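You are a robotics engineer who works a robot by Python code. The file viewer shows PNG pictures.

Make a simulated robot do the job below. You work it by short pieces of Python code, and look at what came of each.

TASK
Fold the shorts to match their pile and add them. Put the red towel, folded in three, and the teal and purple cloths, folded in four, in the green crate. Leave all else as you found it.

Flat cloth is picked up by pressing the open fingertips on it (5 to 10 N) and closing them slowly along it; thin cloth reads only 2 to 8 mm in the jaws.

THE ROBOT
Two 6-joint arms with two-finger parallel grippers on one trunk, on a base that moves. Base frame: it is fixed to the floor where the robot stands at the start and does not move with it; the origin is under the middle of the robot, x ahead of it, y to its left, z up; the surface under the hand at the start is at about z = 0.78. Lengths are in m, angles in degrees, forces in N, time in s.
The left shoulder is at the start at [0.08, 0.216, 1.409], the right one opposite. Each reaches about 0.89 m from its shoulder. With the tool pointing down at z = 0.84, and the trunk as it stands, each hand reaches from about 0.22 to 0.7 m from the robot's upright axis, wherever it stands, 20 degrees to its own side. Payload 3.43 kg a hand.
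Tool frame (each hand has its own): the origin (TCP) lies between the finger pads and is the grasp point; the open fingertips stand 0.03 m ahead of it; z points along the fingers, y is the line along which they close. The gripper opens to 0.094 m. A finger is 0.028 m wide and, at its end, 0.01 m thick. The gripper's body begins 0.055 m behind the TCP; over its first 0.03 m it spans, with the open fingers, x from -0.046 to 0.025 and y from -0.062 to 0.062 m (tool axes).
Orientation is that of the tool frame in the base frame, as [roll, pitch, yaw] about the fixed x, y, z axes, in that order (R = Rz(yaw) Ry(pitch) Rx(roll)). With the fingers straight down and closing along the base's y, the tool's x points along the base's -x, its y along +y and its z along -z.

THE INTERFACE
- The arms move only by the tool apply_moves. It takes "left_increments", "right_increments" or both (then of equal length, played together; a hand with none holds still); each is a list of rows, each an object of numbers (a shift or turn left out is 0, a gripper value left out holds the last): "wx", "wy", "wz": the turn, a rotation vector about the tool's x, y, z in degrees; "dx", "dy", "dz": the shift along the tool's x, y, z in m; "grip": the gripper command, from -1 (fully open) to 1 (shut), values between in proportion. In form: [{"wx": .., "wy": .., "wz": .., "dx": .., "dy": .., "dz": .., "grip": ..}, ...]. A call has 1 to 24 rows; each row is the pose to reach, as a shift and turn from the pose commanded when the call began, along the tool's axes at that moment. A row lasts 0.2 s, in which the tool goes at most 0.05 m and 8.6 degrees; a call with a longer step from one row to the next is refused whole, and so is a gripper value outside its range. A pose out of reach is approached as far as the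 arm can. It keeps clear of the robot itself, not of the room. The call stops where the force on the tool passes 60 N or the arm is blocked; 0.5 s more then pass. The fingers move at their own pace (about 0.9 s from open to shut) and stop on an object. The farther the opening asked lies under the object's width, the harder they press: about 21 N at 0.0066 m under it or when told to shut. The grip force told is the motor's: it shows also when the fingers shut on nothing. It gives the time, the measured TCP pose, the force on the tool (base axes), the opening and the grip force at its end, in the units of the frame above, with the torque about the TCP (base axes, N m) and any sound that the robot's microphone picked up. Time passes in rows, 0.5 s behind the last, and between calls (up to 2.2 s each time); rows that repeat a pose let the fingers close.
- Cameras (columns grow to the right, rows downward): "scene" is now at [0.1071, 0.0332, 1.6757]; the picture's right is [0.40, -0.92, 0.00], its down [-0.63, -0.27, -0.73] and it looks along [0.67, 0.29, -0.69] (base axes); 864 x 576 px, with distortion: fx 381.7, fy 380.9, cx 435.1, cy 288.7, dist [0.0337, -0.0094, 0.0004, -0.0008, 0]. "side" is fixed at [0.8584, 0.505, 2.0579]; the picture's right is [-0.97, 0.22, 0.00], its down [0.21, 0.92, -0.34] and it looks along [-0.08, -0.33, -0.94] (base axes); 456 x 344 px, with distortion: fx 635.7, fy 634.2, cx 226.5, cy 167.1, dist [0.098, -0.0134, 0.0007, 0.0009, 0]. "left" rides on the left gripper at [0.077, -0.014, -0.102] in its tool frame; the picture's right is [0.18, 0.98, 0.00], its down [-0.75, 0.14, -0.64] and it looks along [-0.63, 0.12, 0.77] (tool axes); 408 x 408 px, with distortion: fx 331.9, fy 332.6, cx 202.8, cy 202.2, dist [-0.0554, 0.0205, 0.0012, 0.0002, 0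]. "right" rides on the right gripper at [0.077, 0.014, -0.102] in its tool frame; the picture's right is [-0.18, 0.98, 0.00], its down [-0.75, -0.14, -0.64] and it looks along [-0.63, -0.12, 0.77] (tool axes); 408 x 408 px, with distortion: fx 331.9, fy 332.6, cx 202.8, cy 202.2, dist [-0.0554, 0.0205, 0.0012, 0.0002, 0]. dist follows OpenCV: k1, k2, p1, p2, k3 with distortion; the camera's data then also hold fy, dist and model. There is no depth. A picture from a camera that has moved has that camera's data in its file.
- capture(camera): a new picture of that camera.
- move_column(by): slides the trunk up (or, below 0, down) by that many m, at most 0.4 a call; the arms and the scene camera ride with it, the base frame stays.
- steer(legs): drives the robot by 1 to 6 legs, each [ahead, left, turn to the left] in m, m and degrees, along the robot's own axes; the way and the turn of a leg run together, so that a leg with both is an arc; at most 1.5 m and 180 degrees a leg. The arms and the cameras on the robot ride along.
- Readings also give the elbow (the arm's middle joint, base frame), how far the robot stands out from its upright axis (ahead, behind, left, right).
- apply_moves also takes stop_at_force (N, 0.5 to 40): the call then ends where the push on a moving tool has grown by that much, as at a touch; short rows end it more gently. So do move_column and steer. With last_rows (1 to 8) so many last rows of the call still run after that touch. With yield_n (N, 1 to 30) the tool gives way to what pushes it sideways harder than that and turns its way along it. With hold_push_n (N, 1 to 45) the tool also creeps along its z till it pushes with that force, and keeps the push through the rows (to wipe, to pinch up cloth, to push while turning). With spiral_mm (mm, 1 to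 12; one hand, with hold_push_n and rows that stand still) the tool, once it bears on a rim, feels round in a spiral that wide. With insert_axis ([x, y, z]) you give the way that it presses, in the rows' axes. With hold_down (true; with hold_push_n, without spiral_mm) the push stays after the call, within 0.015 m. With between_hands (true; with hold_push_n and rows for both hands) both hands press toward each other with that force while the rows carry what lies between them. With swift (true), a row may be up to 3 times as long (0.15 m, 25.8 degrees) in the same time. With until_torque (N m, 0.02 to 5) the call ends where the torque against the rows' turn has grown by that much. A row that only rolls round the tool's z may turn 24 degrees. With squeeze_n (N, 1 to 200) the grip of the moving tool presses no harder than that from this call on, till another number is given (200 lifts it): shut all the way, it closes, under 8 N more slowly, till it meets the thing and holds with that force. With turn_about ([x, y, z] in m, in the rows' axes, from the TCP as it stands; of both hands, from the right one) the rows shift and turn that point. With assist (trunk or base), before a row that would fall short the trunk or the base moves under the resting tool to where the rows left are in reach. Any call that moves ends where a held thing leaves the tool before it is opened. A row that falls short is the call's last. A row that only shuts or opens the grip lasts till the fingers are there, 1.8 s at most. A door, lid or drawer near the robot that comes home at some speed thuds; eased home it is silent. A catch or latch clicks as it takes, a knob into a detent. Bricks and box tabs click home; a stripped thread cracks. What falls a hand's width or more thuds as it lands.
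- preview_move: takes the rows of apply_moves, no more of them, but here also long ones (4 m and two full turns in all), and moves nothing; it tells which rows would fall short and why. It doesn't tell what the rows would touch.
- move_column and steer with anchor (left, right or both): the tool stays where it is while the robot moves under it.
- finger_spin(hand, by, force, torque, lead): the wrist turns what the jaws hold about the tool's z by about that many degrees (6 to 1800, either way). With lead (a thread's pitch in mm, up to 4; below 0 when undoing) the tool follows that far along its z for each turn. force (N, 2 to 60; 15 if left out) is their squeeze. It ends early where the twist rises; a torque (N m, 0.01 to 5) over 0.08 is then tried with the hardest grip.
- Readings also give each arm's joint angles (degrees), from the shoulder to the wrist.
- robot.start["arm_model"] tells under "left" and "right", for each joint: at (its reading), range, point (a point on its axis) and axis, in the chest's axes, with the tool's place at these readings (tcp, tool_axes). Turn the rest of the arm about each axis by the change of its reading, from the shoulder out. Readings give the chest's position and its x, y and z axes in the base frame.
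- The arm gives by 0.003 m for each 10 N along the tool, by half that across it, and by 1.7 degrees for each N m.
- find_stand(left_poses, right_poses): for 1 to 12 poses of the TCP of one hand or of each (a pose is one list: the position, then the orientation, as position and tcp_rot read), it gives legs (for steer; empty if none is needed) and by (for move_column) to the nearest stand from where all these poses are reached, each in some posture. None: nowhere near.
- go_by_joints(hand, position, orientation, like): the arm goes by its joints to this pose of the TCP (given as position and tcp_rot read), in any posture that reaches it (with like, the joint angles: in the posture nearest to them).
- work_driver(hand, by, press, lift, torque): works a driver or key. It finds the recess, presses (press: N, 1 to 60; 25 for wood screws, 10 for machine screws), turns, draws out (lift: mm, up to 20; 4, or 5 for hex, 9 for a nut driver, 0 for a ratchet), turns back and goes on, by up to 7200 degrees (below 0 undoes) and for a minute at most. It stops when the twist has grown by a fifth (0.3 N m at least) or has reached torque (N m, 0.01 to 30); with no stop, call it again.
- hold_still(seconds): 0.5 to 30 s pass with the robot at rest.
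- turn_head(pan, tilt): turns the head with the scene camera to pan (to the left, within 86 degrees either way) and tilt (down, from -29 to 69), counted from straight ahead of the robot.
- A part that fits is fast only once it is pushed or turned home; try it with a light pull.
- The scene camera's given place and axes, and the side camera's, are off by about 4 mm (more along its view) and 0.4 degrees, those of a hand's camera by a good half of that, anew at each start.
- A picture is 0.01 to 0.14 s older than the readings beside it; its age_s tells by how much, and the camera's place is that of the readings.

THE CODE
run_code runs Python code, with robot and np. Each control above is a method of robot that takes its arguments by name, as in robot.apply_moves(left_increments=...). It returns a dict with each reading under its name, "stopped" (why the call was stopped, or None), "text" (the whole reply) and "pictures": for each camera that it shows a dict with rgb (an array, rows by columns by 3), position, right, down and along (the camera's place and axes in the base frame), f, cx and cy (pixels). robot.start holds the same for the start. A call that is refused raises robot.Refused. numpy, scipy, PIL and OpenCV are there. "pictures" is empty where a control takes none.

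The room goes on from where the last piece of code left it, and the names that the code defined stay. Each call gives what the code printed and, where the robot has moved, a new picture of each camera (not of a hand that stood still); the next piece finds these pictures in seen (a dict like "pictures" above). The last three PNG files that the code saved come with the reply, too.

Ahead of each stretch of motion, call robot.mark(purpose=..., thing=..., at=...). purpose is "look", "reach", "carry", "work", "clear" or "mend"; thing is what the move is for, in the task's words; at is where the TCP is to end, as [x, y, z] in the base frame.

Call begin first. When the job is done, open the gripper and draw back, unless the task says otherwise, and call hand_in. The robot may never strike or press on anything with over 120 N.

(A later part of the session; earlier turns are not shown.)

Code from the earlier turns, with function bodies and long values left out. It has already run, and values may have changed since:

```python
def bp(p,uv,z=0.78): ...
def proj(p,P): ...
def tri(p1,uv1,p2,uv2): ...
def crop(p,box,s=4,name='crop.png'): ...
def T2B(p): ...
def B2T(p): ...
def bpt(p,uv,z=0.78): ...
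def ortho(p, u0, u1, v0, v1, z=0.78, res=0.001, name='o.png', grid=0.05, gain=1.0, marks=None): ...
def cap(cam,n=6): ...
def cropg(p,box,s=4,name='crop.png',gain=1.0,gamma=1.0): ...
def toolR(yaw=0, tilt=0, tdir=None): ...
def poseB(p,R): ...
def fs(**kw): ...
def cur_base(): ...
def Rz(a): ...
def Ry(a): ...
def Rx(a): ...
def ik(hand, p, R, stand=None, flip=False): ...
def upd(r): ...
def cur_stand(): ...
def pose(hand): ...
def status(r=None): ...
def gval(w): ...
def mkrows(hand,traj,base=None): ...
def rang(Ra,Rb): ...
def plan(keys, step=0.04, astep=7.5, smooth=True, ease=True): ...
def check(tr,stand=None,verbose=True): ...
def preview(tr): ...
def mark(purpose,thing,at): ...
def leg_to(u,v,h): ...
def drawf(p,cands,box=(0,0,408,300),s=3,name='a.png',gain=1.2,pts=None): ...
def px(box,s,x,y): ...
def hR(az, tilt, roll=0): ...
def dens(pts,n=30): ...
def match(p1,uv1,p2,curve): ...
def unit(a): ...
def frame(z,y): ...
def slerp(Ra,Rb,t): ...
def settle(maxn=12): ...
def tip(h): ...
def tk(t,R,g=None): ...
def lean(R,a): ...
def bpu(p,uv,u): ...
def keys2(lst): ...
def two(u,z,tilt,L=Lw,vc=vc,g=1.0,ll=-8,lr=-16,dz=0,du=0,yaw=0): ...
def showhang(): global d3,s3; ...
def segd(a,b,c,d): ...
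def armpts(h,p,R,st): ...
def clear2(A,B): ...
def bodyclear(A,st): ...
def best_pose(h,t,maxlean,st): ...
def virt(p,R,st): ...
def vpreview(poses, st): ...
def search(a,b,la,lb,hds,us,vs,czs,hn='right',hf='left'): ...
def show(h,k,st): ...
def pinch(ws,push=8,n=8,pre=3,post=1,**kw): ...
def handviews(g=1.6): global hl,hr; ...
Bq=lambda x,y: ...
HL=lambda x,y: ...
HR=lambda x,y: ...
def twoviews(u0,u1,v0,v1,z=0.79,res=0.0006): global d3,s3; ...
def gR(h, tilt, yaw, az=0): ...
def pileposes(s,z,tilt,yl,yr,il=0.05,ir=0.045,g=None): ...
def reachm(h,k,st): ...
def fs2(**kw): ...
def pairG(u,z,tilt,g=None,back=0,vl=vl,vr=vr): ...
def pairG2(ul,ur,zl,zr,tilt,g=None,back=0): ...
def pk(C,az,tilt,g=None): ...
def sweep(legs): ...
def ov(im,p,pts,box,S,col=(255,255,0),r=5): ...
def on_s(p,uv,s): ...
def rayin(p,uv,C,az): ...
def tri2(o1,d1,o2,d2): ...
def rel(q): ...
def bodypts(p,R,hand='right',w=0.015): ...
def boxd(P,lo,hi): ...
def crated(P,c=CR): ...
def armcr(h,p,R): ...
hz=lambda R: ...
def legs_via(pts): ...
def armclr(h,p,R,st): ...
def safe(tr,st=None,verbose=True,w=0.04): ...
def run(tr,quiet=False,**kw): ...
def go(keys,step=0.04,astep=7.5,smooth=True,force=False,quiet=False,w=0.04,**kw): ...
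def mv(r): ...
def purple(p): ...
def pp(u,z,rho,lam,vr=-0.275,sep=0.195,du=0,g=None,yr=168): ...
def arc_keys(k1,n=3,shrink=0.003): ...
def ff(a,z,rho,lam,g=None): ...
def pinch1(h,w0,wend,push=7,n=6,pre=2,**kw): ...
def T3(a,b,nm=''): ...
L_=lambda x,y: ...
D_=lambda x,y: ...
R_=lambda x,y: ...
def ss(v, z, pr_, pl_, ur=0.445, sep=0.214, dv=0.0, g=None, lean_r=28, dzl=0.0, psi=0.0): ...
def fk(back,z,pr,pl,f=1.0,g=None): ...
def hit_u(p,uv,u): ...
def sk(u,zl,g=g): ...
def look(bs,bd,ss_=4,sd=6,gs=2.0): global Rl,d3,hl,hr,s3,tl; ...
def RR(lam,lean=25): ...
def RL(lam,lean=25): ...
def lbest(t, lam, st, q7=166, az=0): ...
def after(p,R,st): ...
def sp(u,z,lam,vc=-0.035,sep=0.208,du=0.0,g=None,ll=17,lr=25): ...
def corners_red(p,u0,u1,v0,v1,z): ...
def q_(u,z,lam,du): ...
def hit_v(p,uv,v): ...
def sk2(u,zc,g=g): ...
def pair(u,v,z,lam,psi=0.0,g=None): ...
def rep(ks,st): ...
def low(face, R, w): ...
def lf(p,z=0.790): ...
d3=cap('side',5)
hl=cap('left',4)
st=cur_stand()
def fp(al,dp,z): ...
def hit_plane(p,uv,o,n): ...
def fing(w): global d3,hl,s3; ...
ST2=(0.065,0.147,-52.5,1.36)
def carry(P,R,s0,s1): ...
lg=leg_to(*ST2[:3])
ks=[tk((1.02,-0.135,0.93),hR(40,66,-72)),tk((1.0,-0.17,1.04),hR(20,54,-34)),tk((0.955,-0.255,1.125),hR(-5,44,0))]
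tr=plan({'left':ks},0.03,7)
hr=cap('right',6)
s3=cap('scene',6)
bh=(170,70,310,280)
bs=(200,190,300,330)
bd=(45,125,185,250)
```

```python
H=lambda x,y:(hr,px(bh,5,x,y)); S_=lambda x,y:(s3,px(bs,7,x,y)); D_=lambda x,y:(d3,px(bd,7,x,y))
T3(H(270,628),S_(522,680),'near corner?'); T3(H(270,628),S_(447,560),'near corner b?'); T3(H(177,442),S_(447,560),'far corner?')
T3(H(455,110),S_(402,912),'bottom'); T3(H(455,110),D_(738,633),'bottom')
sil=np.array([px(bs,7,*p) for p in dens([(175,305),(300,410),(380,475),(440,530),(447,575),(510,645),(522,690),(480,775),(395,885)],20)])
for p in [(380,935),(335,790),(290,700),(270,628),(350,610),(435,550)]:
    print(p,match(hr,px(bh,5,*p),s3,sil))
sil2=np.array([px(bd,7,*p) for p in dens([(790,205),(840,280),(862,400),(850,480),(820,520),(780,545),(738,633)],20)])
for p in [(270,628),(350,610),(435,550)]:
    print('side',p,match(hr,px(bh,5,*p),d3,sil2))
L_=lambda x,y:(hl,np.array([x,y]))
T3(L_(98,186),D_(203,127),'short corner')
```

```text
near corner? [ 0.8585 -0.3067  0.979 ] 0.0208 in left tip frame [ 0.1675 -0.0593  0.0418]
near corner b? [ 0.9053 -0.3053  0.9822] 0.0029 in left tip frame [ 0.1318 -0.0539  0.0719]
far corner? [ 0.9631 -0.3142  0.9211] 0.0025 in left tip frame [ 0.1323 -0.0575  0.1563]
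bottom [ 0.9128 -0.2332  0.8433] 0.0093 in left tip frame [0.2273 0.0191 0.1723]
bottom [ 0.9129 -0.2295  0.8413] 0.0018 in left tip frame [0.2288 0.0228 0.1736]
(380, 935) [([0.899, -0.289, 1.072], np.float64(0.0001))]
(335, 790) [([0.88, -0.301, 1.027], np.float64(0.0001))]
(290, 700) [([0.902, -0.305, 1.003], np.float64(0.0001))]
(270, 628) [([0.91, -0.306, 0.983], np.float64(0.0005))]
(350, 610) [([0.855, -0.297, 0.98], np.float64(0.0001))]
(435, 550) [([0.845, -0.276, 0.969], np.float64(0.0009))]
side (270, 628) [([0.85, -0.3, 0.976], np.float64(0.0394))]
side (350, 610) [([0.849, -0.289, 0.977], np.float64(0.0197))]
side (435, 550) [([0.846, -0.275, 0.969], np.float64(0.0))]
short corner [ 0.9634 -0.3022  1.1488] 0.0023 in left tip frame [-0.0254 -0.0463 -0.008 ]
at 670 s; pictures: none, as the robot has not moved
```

```python
from scipy.spatial.distance import cdist
def s2(v,z,pr_,pl_,ur=0.442,sep=0.165,dv=0.0,g=None,lr=25,ll=15,dzl=0.0,psi=0.0):
    Mz=Rz(psi); Rr_=Mz@Rx(-pr_)@hR(0,lr,0); Rl_=Mz@Rx(-pl_)@hR(0,ll,0)
    t=np.array([ur,v,z]); return (tk(t+Mz@np.array([sep,dv,dzl]),Rl_,g),tk(t,Rr_,g))
def hh(k,w=0.006): return cdist(bodypts(*k[0][:2],'left',w),bodypts(*k[1][:2],'right',w)).min()
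seq=[(-0.292,1.005,30,36),(-0.25,0.975,24,33),(-0.185,0.95,18,30),(-0.14,0.915,14,28),(-0.10,0.875,12,28),(-0.16,0.885,6,22),(-0.2,0.875,0,14),(-0.24,0.845,-5,9),(-0.27,0.795,-4,8)]
for stt in [ST2,(0.05,0.17,-52.5,1.36)]:
    print(stt); ks=[s2(*a) for a in seq]; rep(ks,stt); print([round(hh(k),3) for k in ks])
print('present')
for t,R in [((0.62,-0.2,1.14),hR(-90,58,0)),((0.64,-0.18,1.14),hR(-95,58,0)),((0.62,-0.18,1.14),hR(-105,55,0))]:
    k=tk(t,R); print(ik('left',k[0],k[1],ST2)[0].round(0),np.round(reachm('left',k,ST2)[:2],3))
for az in [0,20,40]:
    k=tk((0.58,-0.125,1.0),hR(az,108,0)); print(ik('right',k[0],k[1],ST2)[0].round(0),np.round(reachm('right',k,ST2)[:2],3),armclr('right',k[0],k[1],ST2))
```

```text
(0.065, 0.147, -52.5, 1.36)
[ 0.2  28.72  0.33] [ 0.23 22.88  0.24] aa 0.165 [ -2.  22.   0. 102.   7. -86.  62.] [-33.  18.   0. 109. -17. -92. -32.] 0.4
[ 0.21 27.69  0.31] [ 0.22 22.36  0.23] aa 0.165 [ -0.  17.   0. 106.   7. -87.  59.] [-36.  16.   0. 109. -14. -93. -26.] 0.4
[ 0.24 25.43  0.29] [ 0.23 21.42  0.22] aa 0.165 [  5.  10.   0. 112.   8. -90.  54.] [-42.  13.   0. 109. -12. -94. -18.] 0.42
[ 0.25 27.8   0.27] [ 0.22 24.78  0.21] aa 0.165 [  9.   4.   0. 114.   9. -87.  49.] [-47.  10.   0. 107. -10. -90. -11.] 0.42
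[ 0.24 33.59  0.24] [ 0.2  30.18  0.2 ] aa 0.165 [ 14.  -2.   0. 113.  11. -81.  44.] [-51.   8.   0. 102. -10. -85.  -5.] 0.42
[ 0.21 28.32  0.28] [ 0.2  28.38  0.22] aa 0.165 [  5.   7.   0. 106.   3. -87.  51.] [-40.  10.   0. 102.   0. -87. -14.] 0.38
[ 0.17 25.01  0.3 ] [ 0.18 28.7   0.24] aa 0.165 [ -2.  16.   0.  94.  -4. -90.  55.] [-32.  13.   0.  97.   9. -86. -20.] 0.33
[ 0.11 28.81  0.32] [ 0.14 32.17  0.26] aa 0.165 [ -6.  23.   0.  79.  -8. -86.  59.] [-25.  16.   0.  87.  16. -83. -26.] 0.27
[ 0.06 39.76  0.34] [ 0.1  41.22  0.27] aa 0.165 [ -8.  29.   0.  61.  -9. -75.  62.] [-22.  18.   0.  76.  16. -74. -32.] 0.21
[np.float64(0.032), np.float64(0.032), np.float64(0.032), np.float64(0.031), np.float64(0.032), np.float64(0.032), np.float64(0.031), np.float64(0.031), np.float64(0.032)]
(0.05, 0.17, -52.5, 1.36)
[ 0.17 31.19  0.34] [ 0.21 24.99  0.26] aa 0.165 [ -3.  26.   0.  96.   6. -84.  62.] [-31.  21.   0. 104. -16. -90. -33.] 0.4
[ 0.19 29.77  0.33] [ 0.21 24.25  0.24] aa 0.165 [ -0.  21.   0. 100.   6. -85.  59.] [-34.  19.   0. 104. -12. -91. -28.] 0.4
[ 0.22 26.97  0.3 ] [ 0.21 23.03  0.22] aa 0.165 [  4.  14.   0. 107.   7. -88.  54.] [-40.  16.   0. 105. -10. -92. -20.] 0.42
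[ 0.23 28.9   0.28] [ 0.2  26.15  0.21] aa 0.165 [  8.   8.   0. 109.   8. -86.  50.] [-44.  13.   0. 103.  -9. -89. -14.] 0.42
[ 0.22 34.3   0.26] [ 0.18 31.43  0.2 ] aa 0.165 [ 13.   2.   0. 108.  11. -81.  45.] [-48.  11.   0.  99.  -9. -84.  -8.] 0.42
[ 0.19 29.62  0.29] [ 0.18 29.46  0.23] aa 0.165 [  4.  11.   0. 100.   3. -85.  52.] [-37.  13.   0.  98.   1. -86. -16.] 0.38
[ 0.14 27.01  0.32] [ 0.16 29.79  0.25] aa 0.165 [ -2.  20.   0.  88.  -4. -88.  55.] [-30.  16.   0.  92.  10. -85. -22.] 0.33
[ 0.09 31.67  0.34] [ 0.12 33.5   0.27] aa 0.165 [ -5.  28.   0.  71.  -8. -83.  59.] [-23.  20.   0.  81.  16. -81. -28.] 0.27
[4.000e-02 4.411e+01 3.700e-01] [ 0.08 42.97  0.29] aa 0.165 [ -7.  35.   0.  50. -10. -71.  63.] [-20.  22.   0.  69.  17. -72. -34.] 0.21
[np.float64(0.032), np.float64(0.032), np.float64(0.032), np.float64(0.031), np.float64(0.032), np.float64(0.032), np.float64(0.031), np.float64(0.031), np.float64(0.032)]
present
[ 20.  22.   0. 119.  46. -97. -32.] [ 0.273 17.625]
[  25.   25.    0.  115.   53. -101.  -38.] [ 0.251 14.143]
[  24.   28.    0.  111.   57. -108.  -42.] [0.237 6.92 ]
[ -42.   12.    0.   69.  159.  -29. -158.] [0.079 5.181] (np.float64(0.2962622630580642), np.float64(0.1812485817541788))
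[ -33.   19.    0.   60.  127.  -49. -124.] [ 0.056 37.428] (np.float64(0.23139231162327928), np.float64(0.17374919736536942))
[ -27.   35.    0.   33.  117.  -76. -120.] [1.000e-02 3.079e+01] (np.float64(0.1638248914369207), np.float64(0.1566921322471744))
at 670 s; pictures: none, as the robot has not moved
```

```python
lg=leg_to(*ST2[:3]); print(sweep([lg]))
mark('carry','teal cloth to the free table edge',carry(*pose('left'),cur_stand(),ST2)[0])
r=mv(robot.steer(legs=[lg])); status(r)
st=cur_stand()
kl=[tk((0.72,-0.13,1.135),hR(-50,50,0)),tk((0.63,-0.19,1.14),hR(-90,58,0))]
kr=[tk((0.42,-0.17,0.97),hR(16,76,0),gval(0.046)),tk((0.455,-0.185,0.99),hR(25,98,0),gval(0.046))]
tr=plan({'left':kl,'right':kr},0.03,6.5); check(tr); safe(tr)
print(preview(tr))
```

```text
(array([0.152, 0.046, 0.229, 0.387]), array([  0.065,   0.147, -52.5  ]))
left [ 0.7449 -0.0567  1.1467] z-axis [ 0.68 -0.15 -0.72] y [ 0.21  0.98 -0.  ] open 0.005 gf 21.1 F [-1.1 -0.7 -0.6] q [15.4, 25.9, 0.0, 120.4, -17.3, -104.3, 14.1]
right [ 0.3741 -0.1448  0.974 ] z-axis [ 0.78  0.11 -0.62] y [-0.14  0.99 -0.  ] open 0.0463 gf 0.1 F [ 0.8 -2.4 -0.2] q [-29.1, -7.4, 0.0, 123.1, 25.5, -70.1, -29.8]
stand [  0.067   0.143 -52.162   1.36 ] t 673.1 stopped None
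EXTRA ['stops so far: 2']
left rows 13 min margin 11.7 at 0 q [  16.   25.    0.  121.  -15. -103.   12.] max dq 6 elbow zmin 1.04
right rows 13 min margin 24.7 at 0 q [-27.  -8.   0. 122.  29. -68. -33.] max dq 7 elbow zmin 1.00
left arm-crate 0.506 arm-table 0.260 body-crate 0.408 finger-crate 0.334 body-table 0.337 umax 0.780
right arm-crate 0.305 arm-table 0.281 body-crate 0.175 finger-crate 0.192 body-table 8.220 umax 0.469
arm-arm 0.266 hand-hand 0.185
every row is in reach
{'stopped': None, 'text': 'every row is in reach', 'every row is in reach': '', 'pictures': {}}
at 674 s; pictures: scene, right, left, side
```

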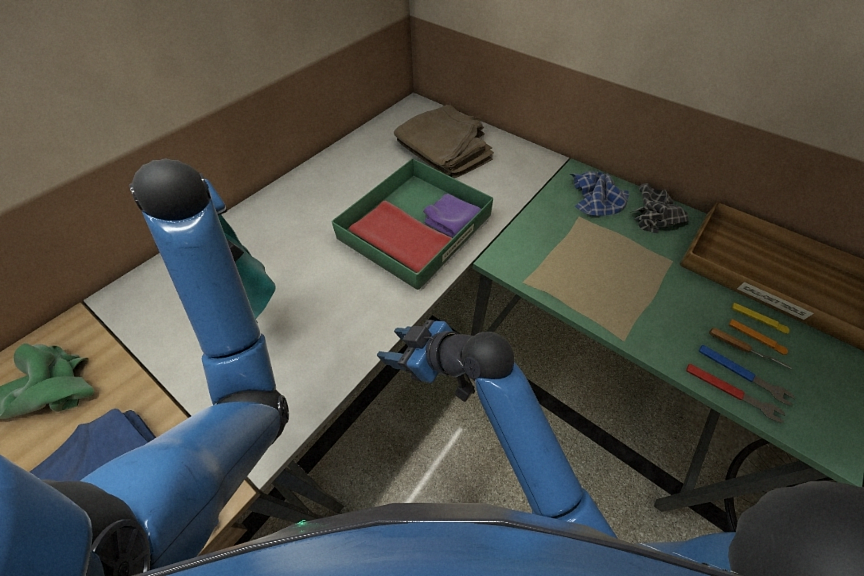

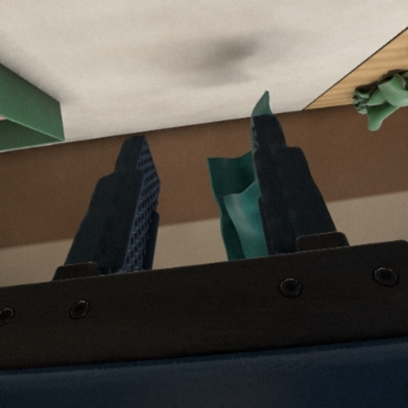

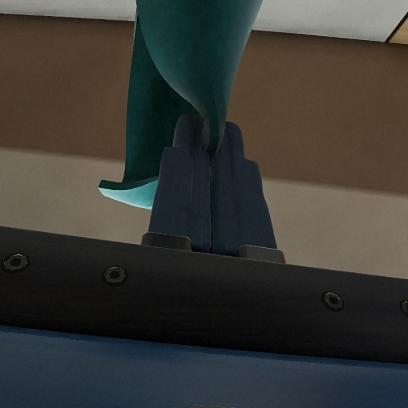

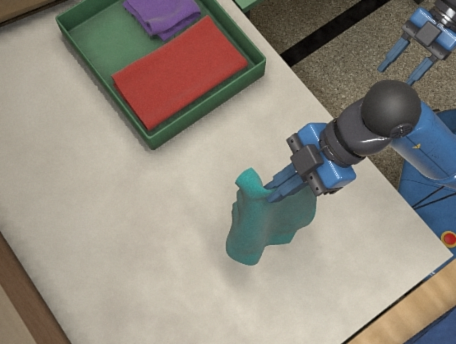

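```python
mark('reach','teal cloth: the neighbour corner',kr[-1][0])
r=go({'left':kl,'right':kr},0.03,6.5)
for i in range(6): robot.capture(camera='side')
print(proj(s3,T2B([0.6,-0.16,1.0])))
look((200,220,420,440),(200,50,400,250),4.4,4.5); cropg(hr,(0,0,408,280),2.6,'h.png',2.0)
```

```text
left [ 0.63   -0.1651  1.1561] z-axis [-0.   -0.85 -0.53] y [ 1. -0. -0.] open 0.0049 gf 20.8 F [-1.2 -2.4  0.2] q [21.7, 22.3, 0.0, 119.0, 48.0, -98.3, -33.0]
right [ 0.4281 -0.1987  0.9853] z-axis [0.9  0.42 0.14] y [-0.42  0.91 -0.  ] open 0.0463 gf 0.0 F [ 2.8  2.5 -2.1] q [-14.3, 3.8, 0.0, 84.8, 99.8, -63.5, -95.8]
stand [  0.068   0.142 -52.167   1.36 ] t 678.7 stopped None
EXTRA ["left joints allow a turn about the tool's z of: [140.0, -200.0]", "right joints allow a turn about the tool's z of: [260.0, -70.0]", 'stops so far: 2']
[[279.29245816 424.00596481]]
at 685 s; pictures: scene, right, left, side, a.png, b.png, h.png
```

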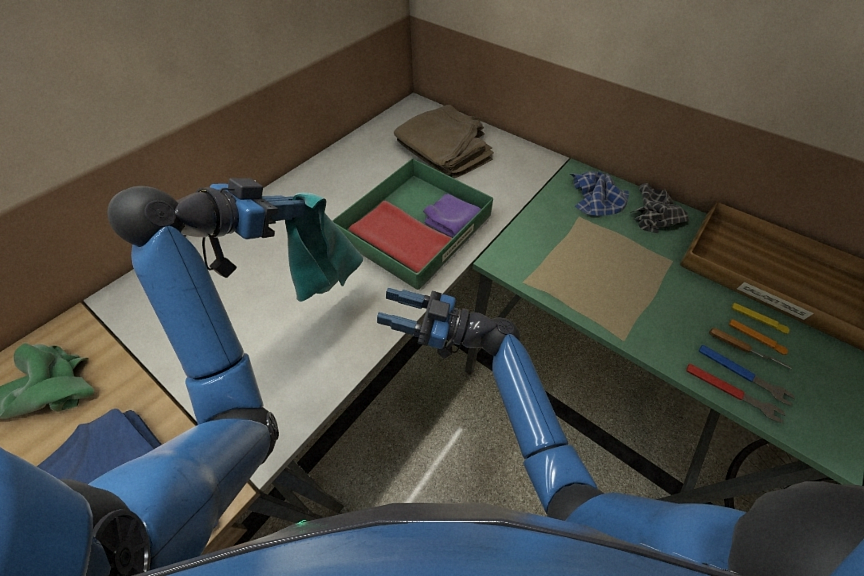

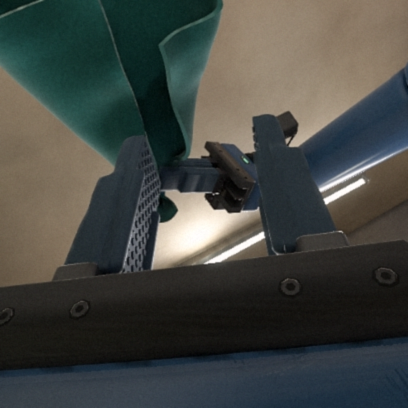

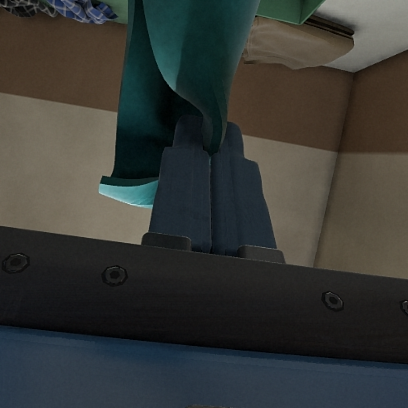

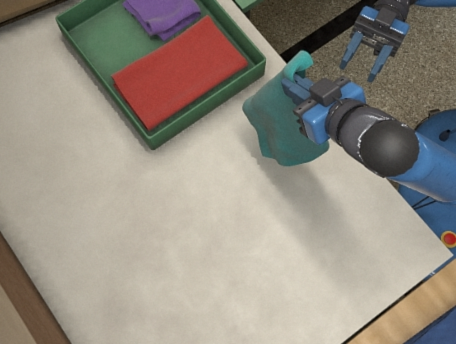

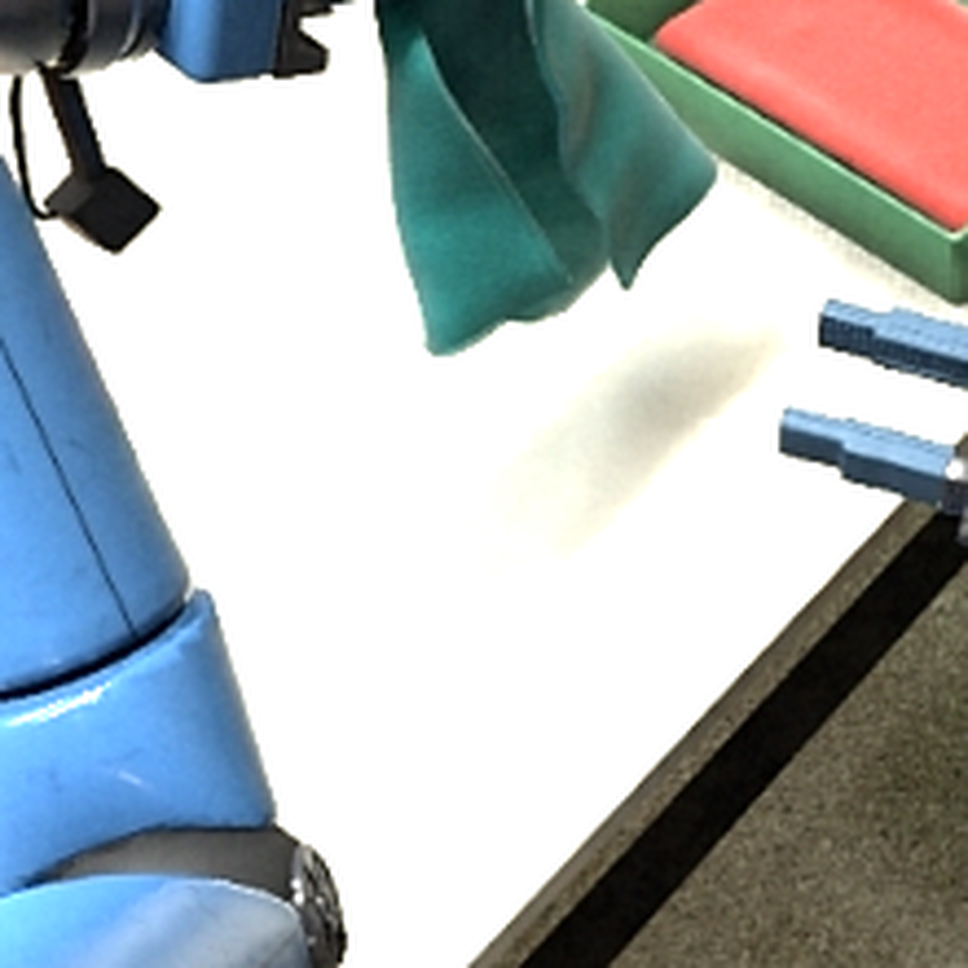

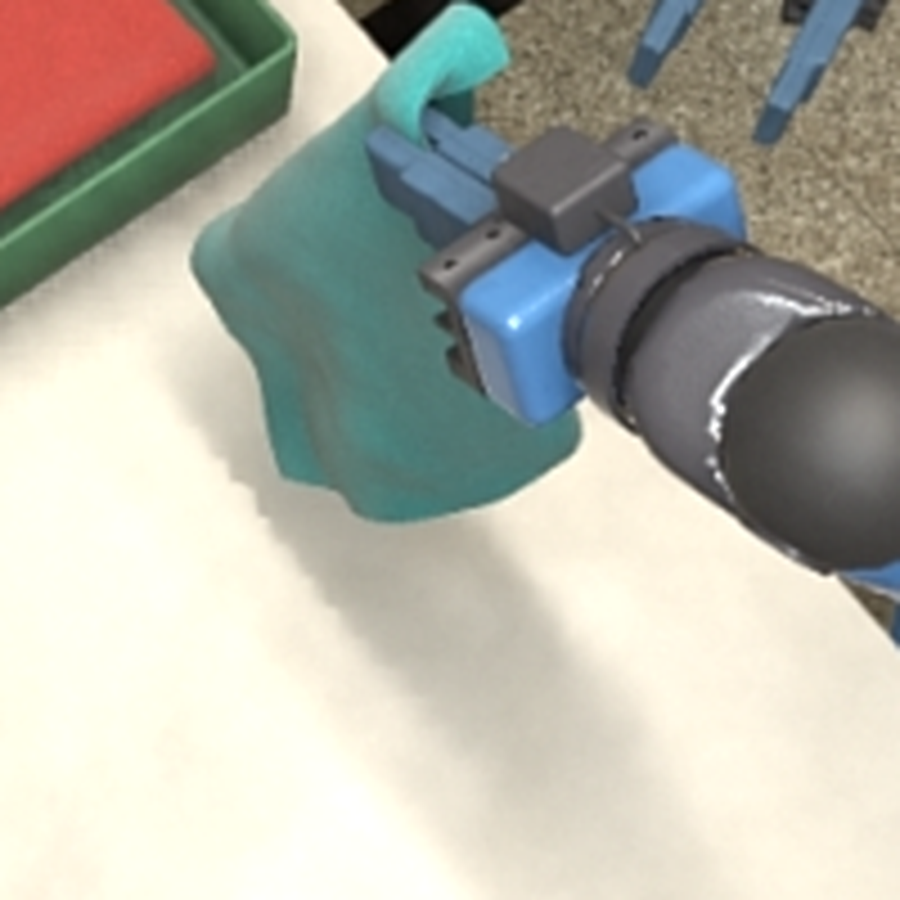

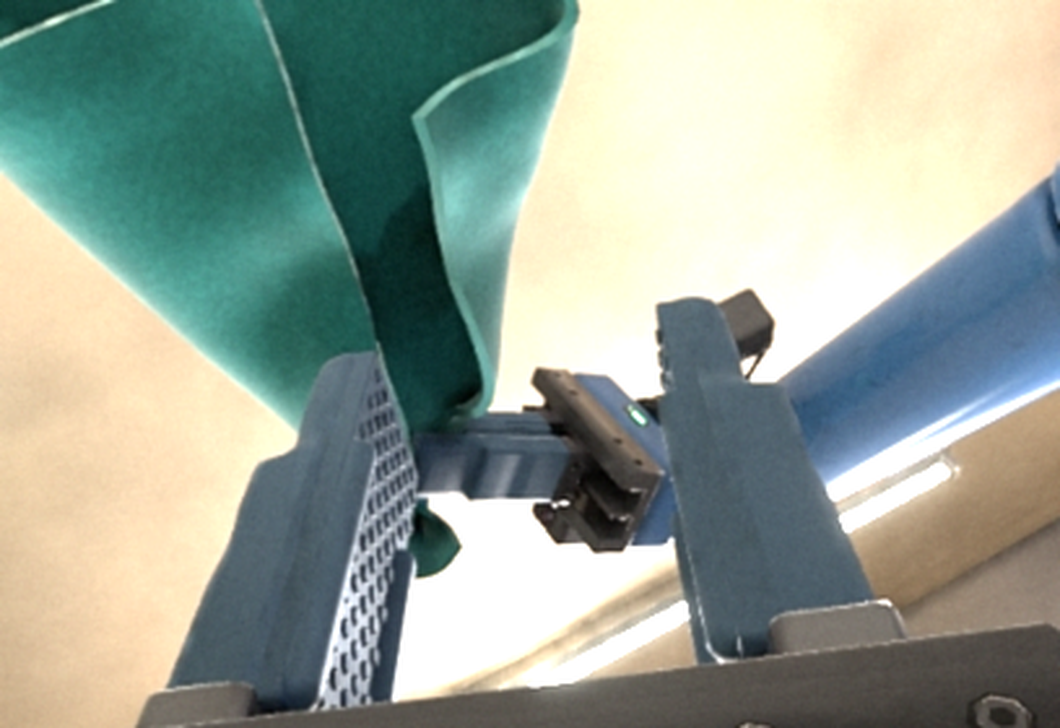

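```python
s3=cap('scene',8); hr=cap('right',4)
bs=(275,185,375,310); cropg(s3,bs,8,'a.png',2.8)
bh=(80,0,260,180); cropg(hr,bh,5.5,'h.png',2.4)
```

```text
at 685 s; pictures: a.png, h.png
```

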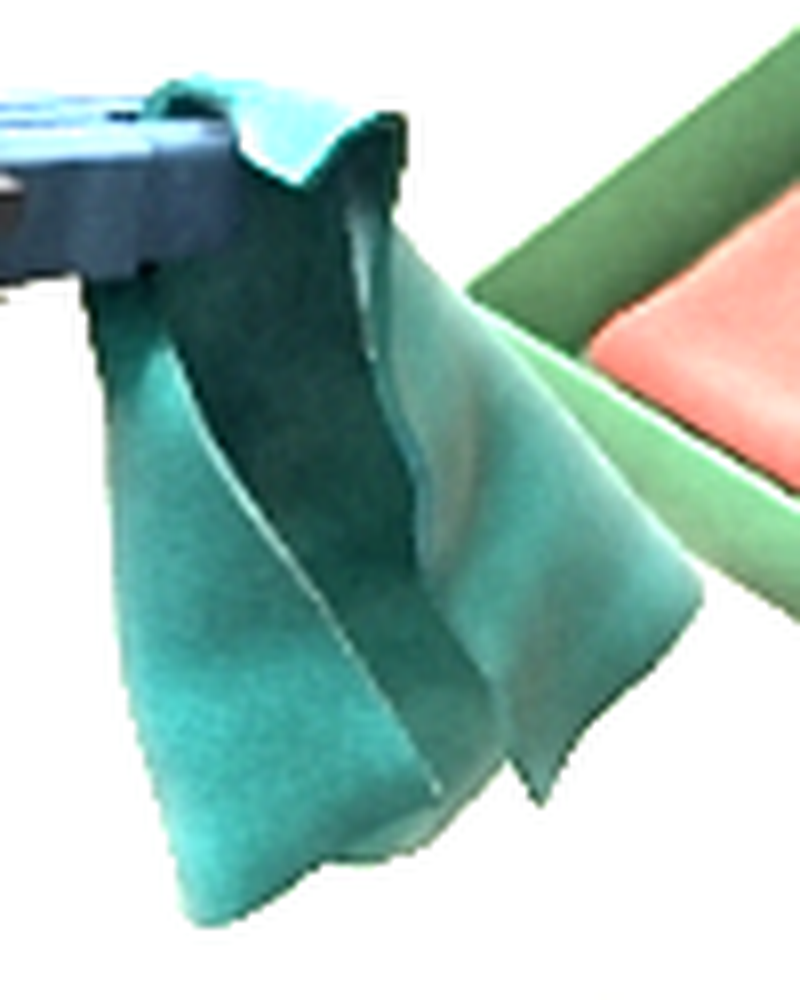

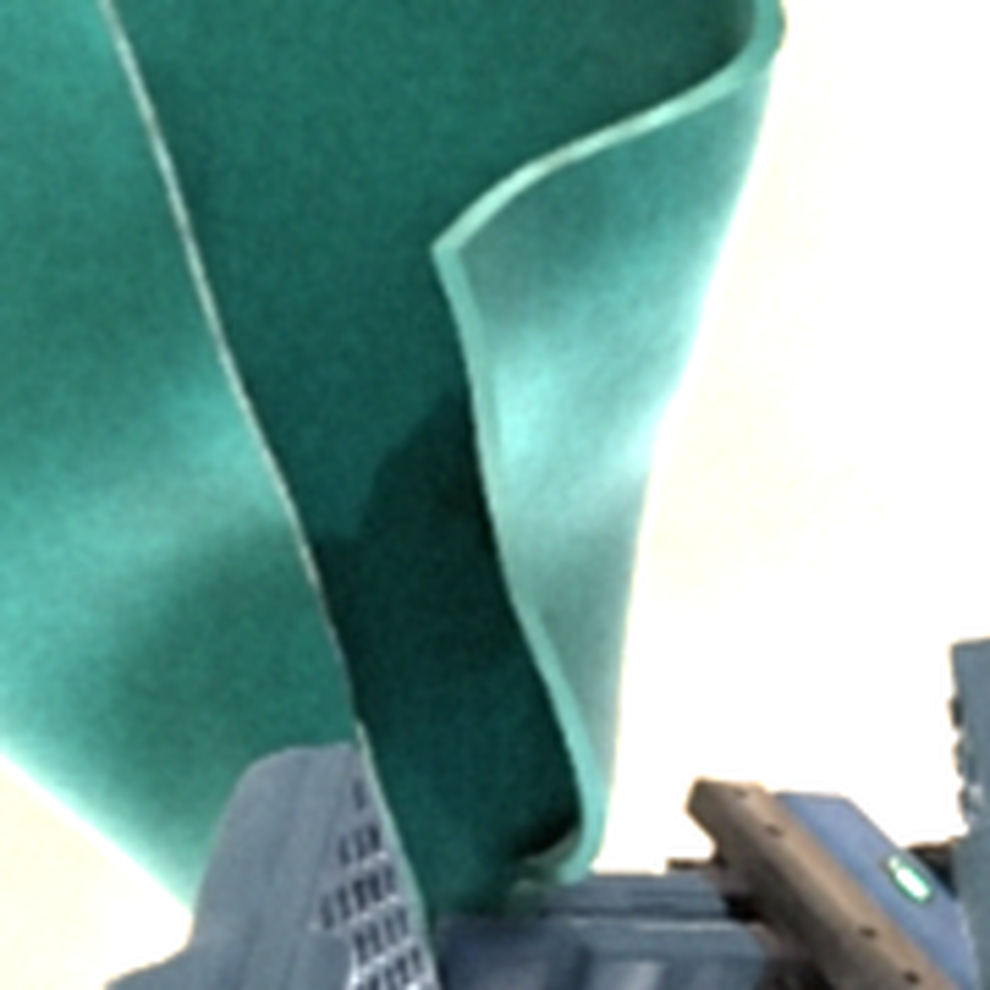

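```python
Rl=pose('left')[1]; tl=tip('left')
H=lambda x,y:(hr,px(bh,5.5,x,y)); S_=lambda x,y:(s3,px(bs,8,x,y))
C=T3(H(443,245),S_(442,798),'corner')
top=np.array([px(bs,8,*p) for p in dens([(442,798),(400,725),(350,650),(300,570),(250,500),(205,425),(170,335),(155,280)],20)])
bot=np.array([px(bs,8,*p) for p in dens([(442,798),(385,828),(325,862),(270,905),(220,928),(190,915)],20)])
for p in [(468,340),(485,450),(510,570),(560,690),(595,800)]: print('top',match(hr,px(bh,5.5,*p),s3,top))
for p in [(520,178),(590,143),(660,115),(735,75),(770,25)]: print('bot',match(hr,px(bh,5.5,*p),s3,bot))
far=np.array([px(bs,8,*p) for p in dens([(540,805),(505,750),(490,690),(425,585),(415,470),(375,380),(350,220)],20)])
for p in [(108,0),(180,220),(240,400),(300,530),(350,700)]: print('far',match(hr,px(bh,5.5,*p),s3,far))
print(hit_u(s3,px(bs,8,540,805),0.575),tip('right'))
```

```text
corner [ 0.5715 -0.1603  0.9862] 0.0012 in left tip frame [ 0.147  -0.0582  0.0555]
top [([0.572, -0.16, 0.999], np.float64(0.0002))]
top [([0.577, -0.16, 1.017], np.float64(0.0004))]
top [([0.585, -0.159, 1.041], np.float64(0.0002))]
top [([0.586, -0.156, 1.065], np.float64(0.0001))]
top [([0.592, -0.154, 1.093], np.float64(0.0002))]
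bot [([0.578, -0.146, 0.984], np.float64(0.0003))]
bot [([0.58, -0.134, 0.984], np.float64(0.0005))]
bot [([0.582, -0.123, 0.984], np.float64(0.0006))]
bot [([0.584, -0.11, 0.984], np.float64(0.0))]
bot [([0.589, -0.102, 0.981], np.float64(0.001))]
far [([0.576, -0.189, 0.949], np.float64(0.0))]
far [([0.583, -0.189, 0.976], np.float64(0.0001))]
far [([0.585, -0.189, 1.0], np.float64(0.0002))]
far [([0.588, -0.187, 1.023], np.float64(0.0001))]
far [([0.587, -0.189, 1.051], np.float64(0.0007))]
[ 0.575      -0.18796287  0.95036594] [ 0.45498995 -0.18614906  0.98957834]
at 685 s; pictures: none, as the robot has not moved
```

```python
dlt=np.array([-0.045,0.012,0.0])
az=46; d_=np.array([np.cos(np.radians(az)),np.sin(np.radians(az)),0]); n_=np.array([d_[1],-d_[0],0])
Rg=hR(az,110,0)
tg=C+dlt+d_*0.024+n_*(-0.007)+[0,0,0.032]
pre=tg-Rg[:,2]*0.062
print(tg,pre)
kl=[tk(tl+dlt,Rl)]; kr=[tk(pre,Rg,gval(0.036))]
print(np.round(reachm('right',tk(tg,Rg),st)[:2],3),ik('right',*tk(tg,Rg)[:2])[0].round(0))
tr=plan({'left':kl,'right':kr},0.015,4); check(tr); ok=safe(tr)
if ok:
    r=run(tr)
    for i in range(6): robot.capture(camera='side')
    s3=cap('scene',8); hr=cap('right',4); Rl=pose('left')[1]; tl=tip('left')
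    bs=(280,200,400,335); drawf(s3,[(*tk(tg,Rg)[:2],0.036)],bs,7.5,'a.png',2.6,pts=[C+dlt])
    bh=(60,0,320,260); drawf(hr,[(*tk(tg,Rg)[:2],0.036)],bh,3.8,'h.png',2.2,pts=[C+dlt])
```

```text
[ 0.53813528 -0.1261409   1.01819666] [ 0.49766383 -0.16805032  0.99699141]
[3.1000e-02 3.4361e+01] [ -24.   27.    0.   48.  114.  -81. -110.]
left rows 6 min margin 15.2 at 5 q [  20.   17.    0.  128.   47. -100.  -29.] max dq 2 elbow zmin 1.02
right rows 6 min margin 27.2 at 5 q [ -18.   26.    0.   46.  112.  -88. -110.] max dq 10 elbow zmin 1.00
left arm-crate 0.522 arm-table 0.251 body-crate 0.409 finger-crate 0.335 body-table 0.337 umax 0.688
right arm-crate 0.190 arm-table 0.180 body-crate 0.117 finger-crate 0.158 body-table 0.088 umax 0.523
arm-arm 0.203 hand-hand 0.126
left [ 0.5853 -0.1535  1.1555] z-axis [-0.   -0.85 -0.53] y [ 1. -0. -0.] open 0.0049 gf 21.2 F [-0.7 -2.3 -0.5] q [19.7, 17.1, 0.0, 127.8, 46.9, -99.8, -29.3]
right [ 0.4785 -0.1878  0.9867] z-axis [0.66 0.67 0.34] y [-0.72  0.7   0.  ] open 0.0364 gf 0.1 F [ 1.5  1.4 -3.7] q [-17.7, 26.0, 0.0, 45.9, 112.1, -87.3, -110.3]
stand [  0.068   0.142 -52.169   1.36 ] t 686.9 stopped None
EXTRA ["left joints allow a turn about the tool's z of: [140.0, -200.0]", "right joints allow a turn about the tool's z of: [280.0, -60.0]", 'stops so far: 2']
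at 689 s; pictures: scene, right, left, side, a.png, h.png
```

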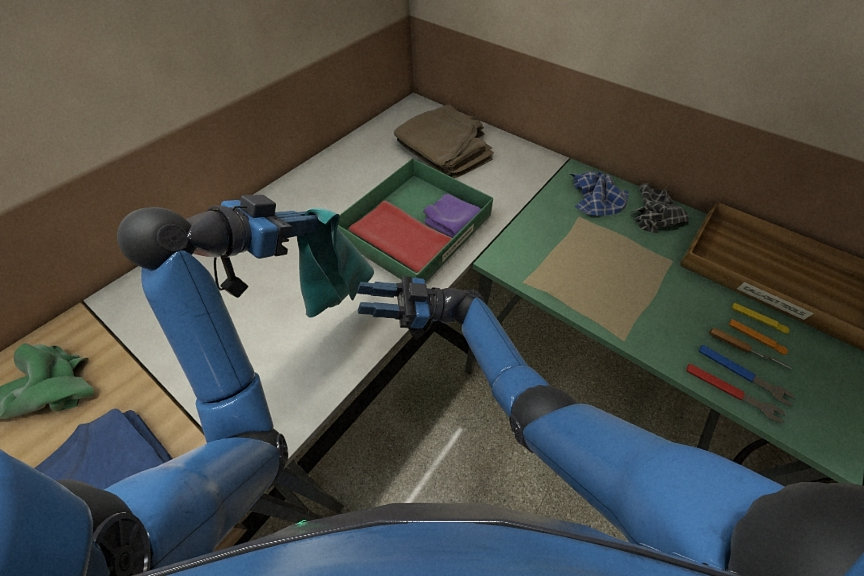

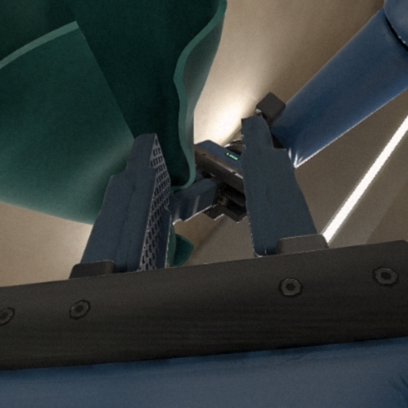

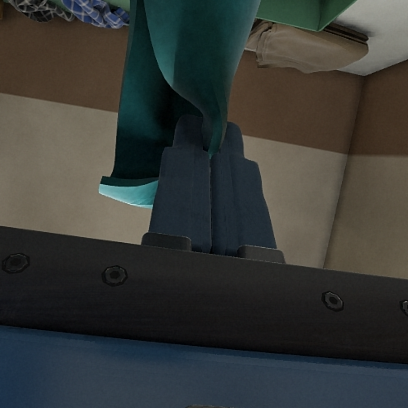

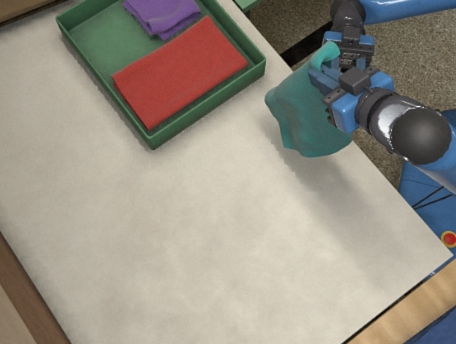

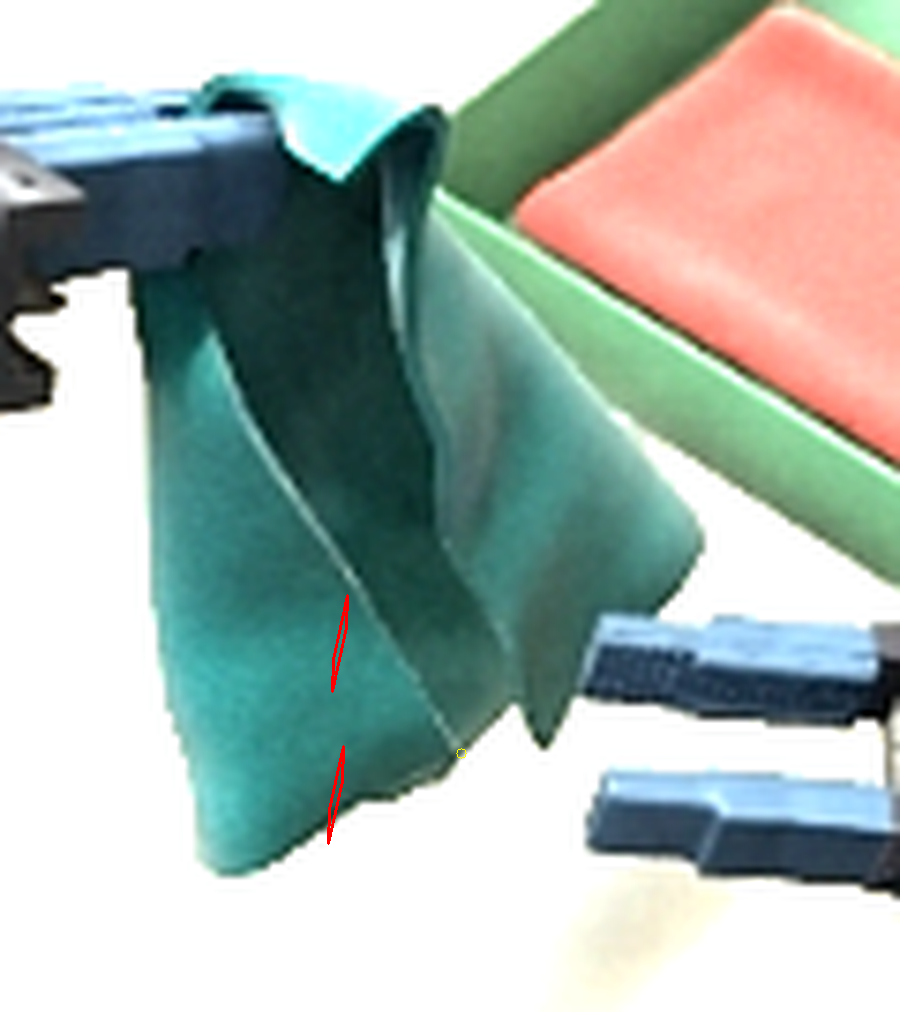

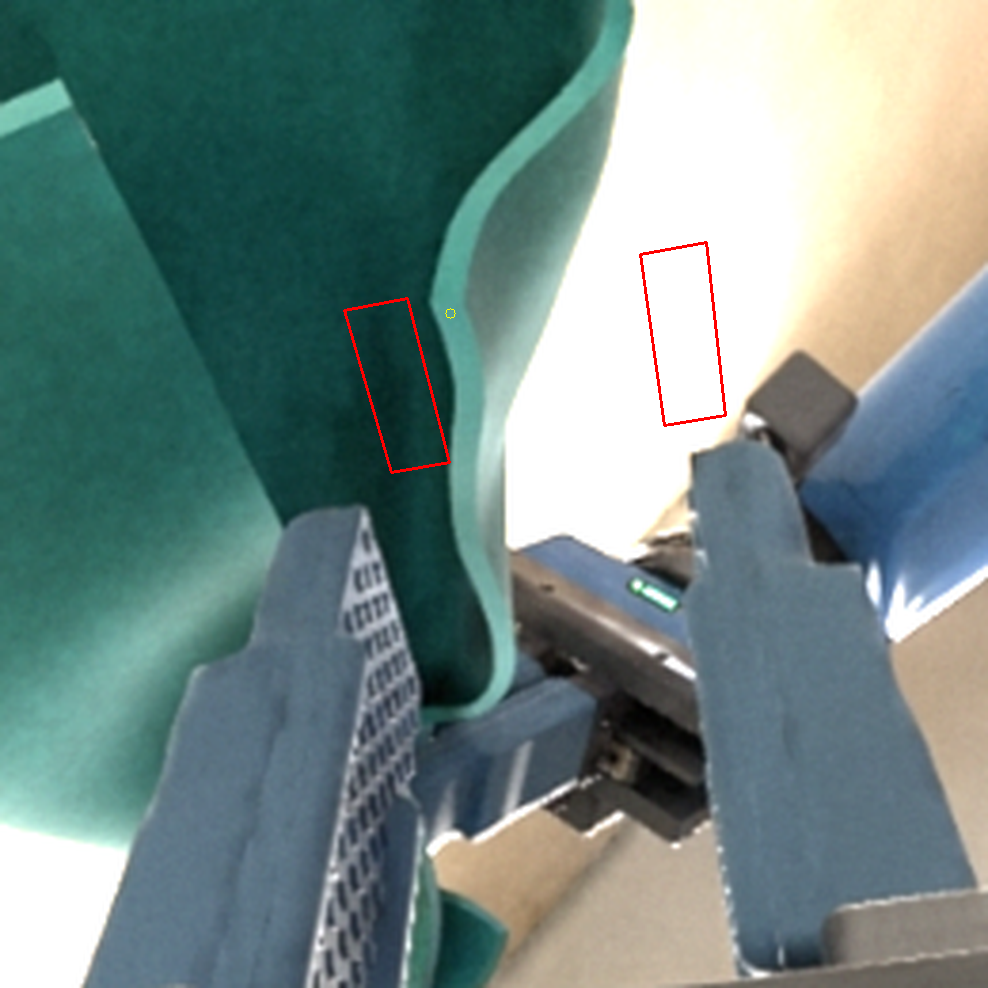

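```python
tg2=tg+n_*0.0025+Rg[:,2]*0.001
r=go({'right':[tk(tg2,Rg,gval(0.036))]},0.018,4)
s3=cap('scene',6); hr=cap('right',4)
cropg(s3,bs,7.5,'a.png',2.6); cropg(hr,bh,3.8,'h.png',2.2)
```

```text
left [ 0.5853 -0.1535  1.1557] z-axis [-0.   -0.85 -0.53] y [ 1. -0. -0.] open 0.0049 gf 20.8 F [-0.6 -1.8  0.3] q [19.7, 17.2, 0.0, 127.8, 46.8, -99.8, -29.3]
right [ 0.521  -0.1472  1.0085] z-axis [0.65 0.68 0.34] y [-0.72  0.69  0.  ] open 0.0364 gf 0.0 F [ 2.1  1.4 -2.7] q [-24.3, 27.9, 0.0, 46.9, 113.8, -80.8, -109.8]
stand [  0.067   0.142 -52.169   1.36 ] t 690.3 stopped None
EXTRA ["right joints allow a turn about the tool's z of: [280.0, -60.0]", 'stops so far: 2']
at 690 s; pictures: scene, right, side, a.png, h.png
```

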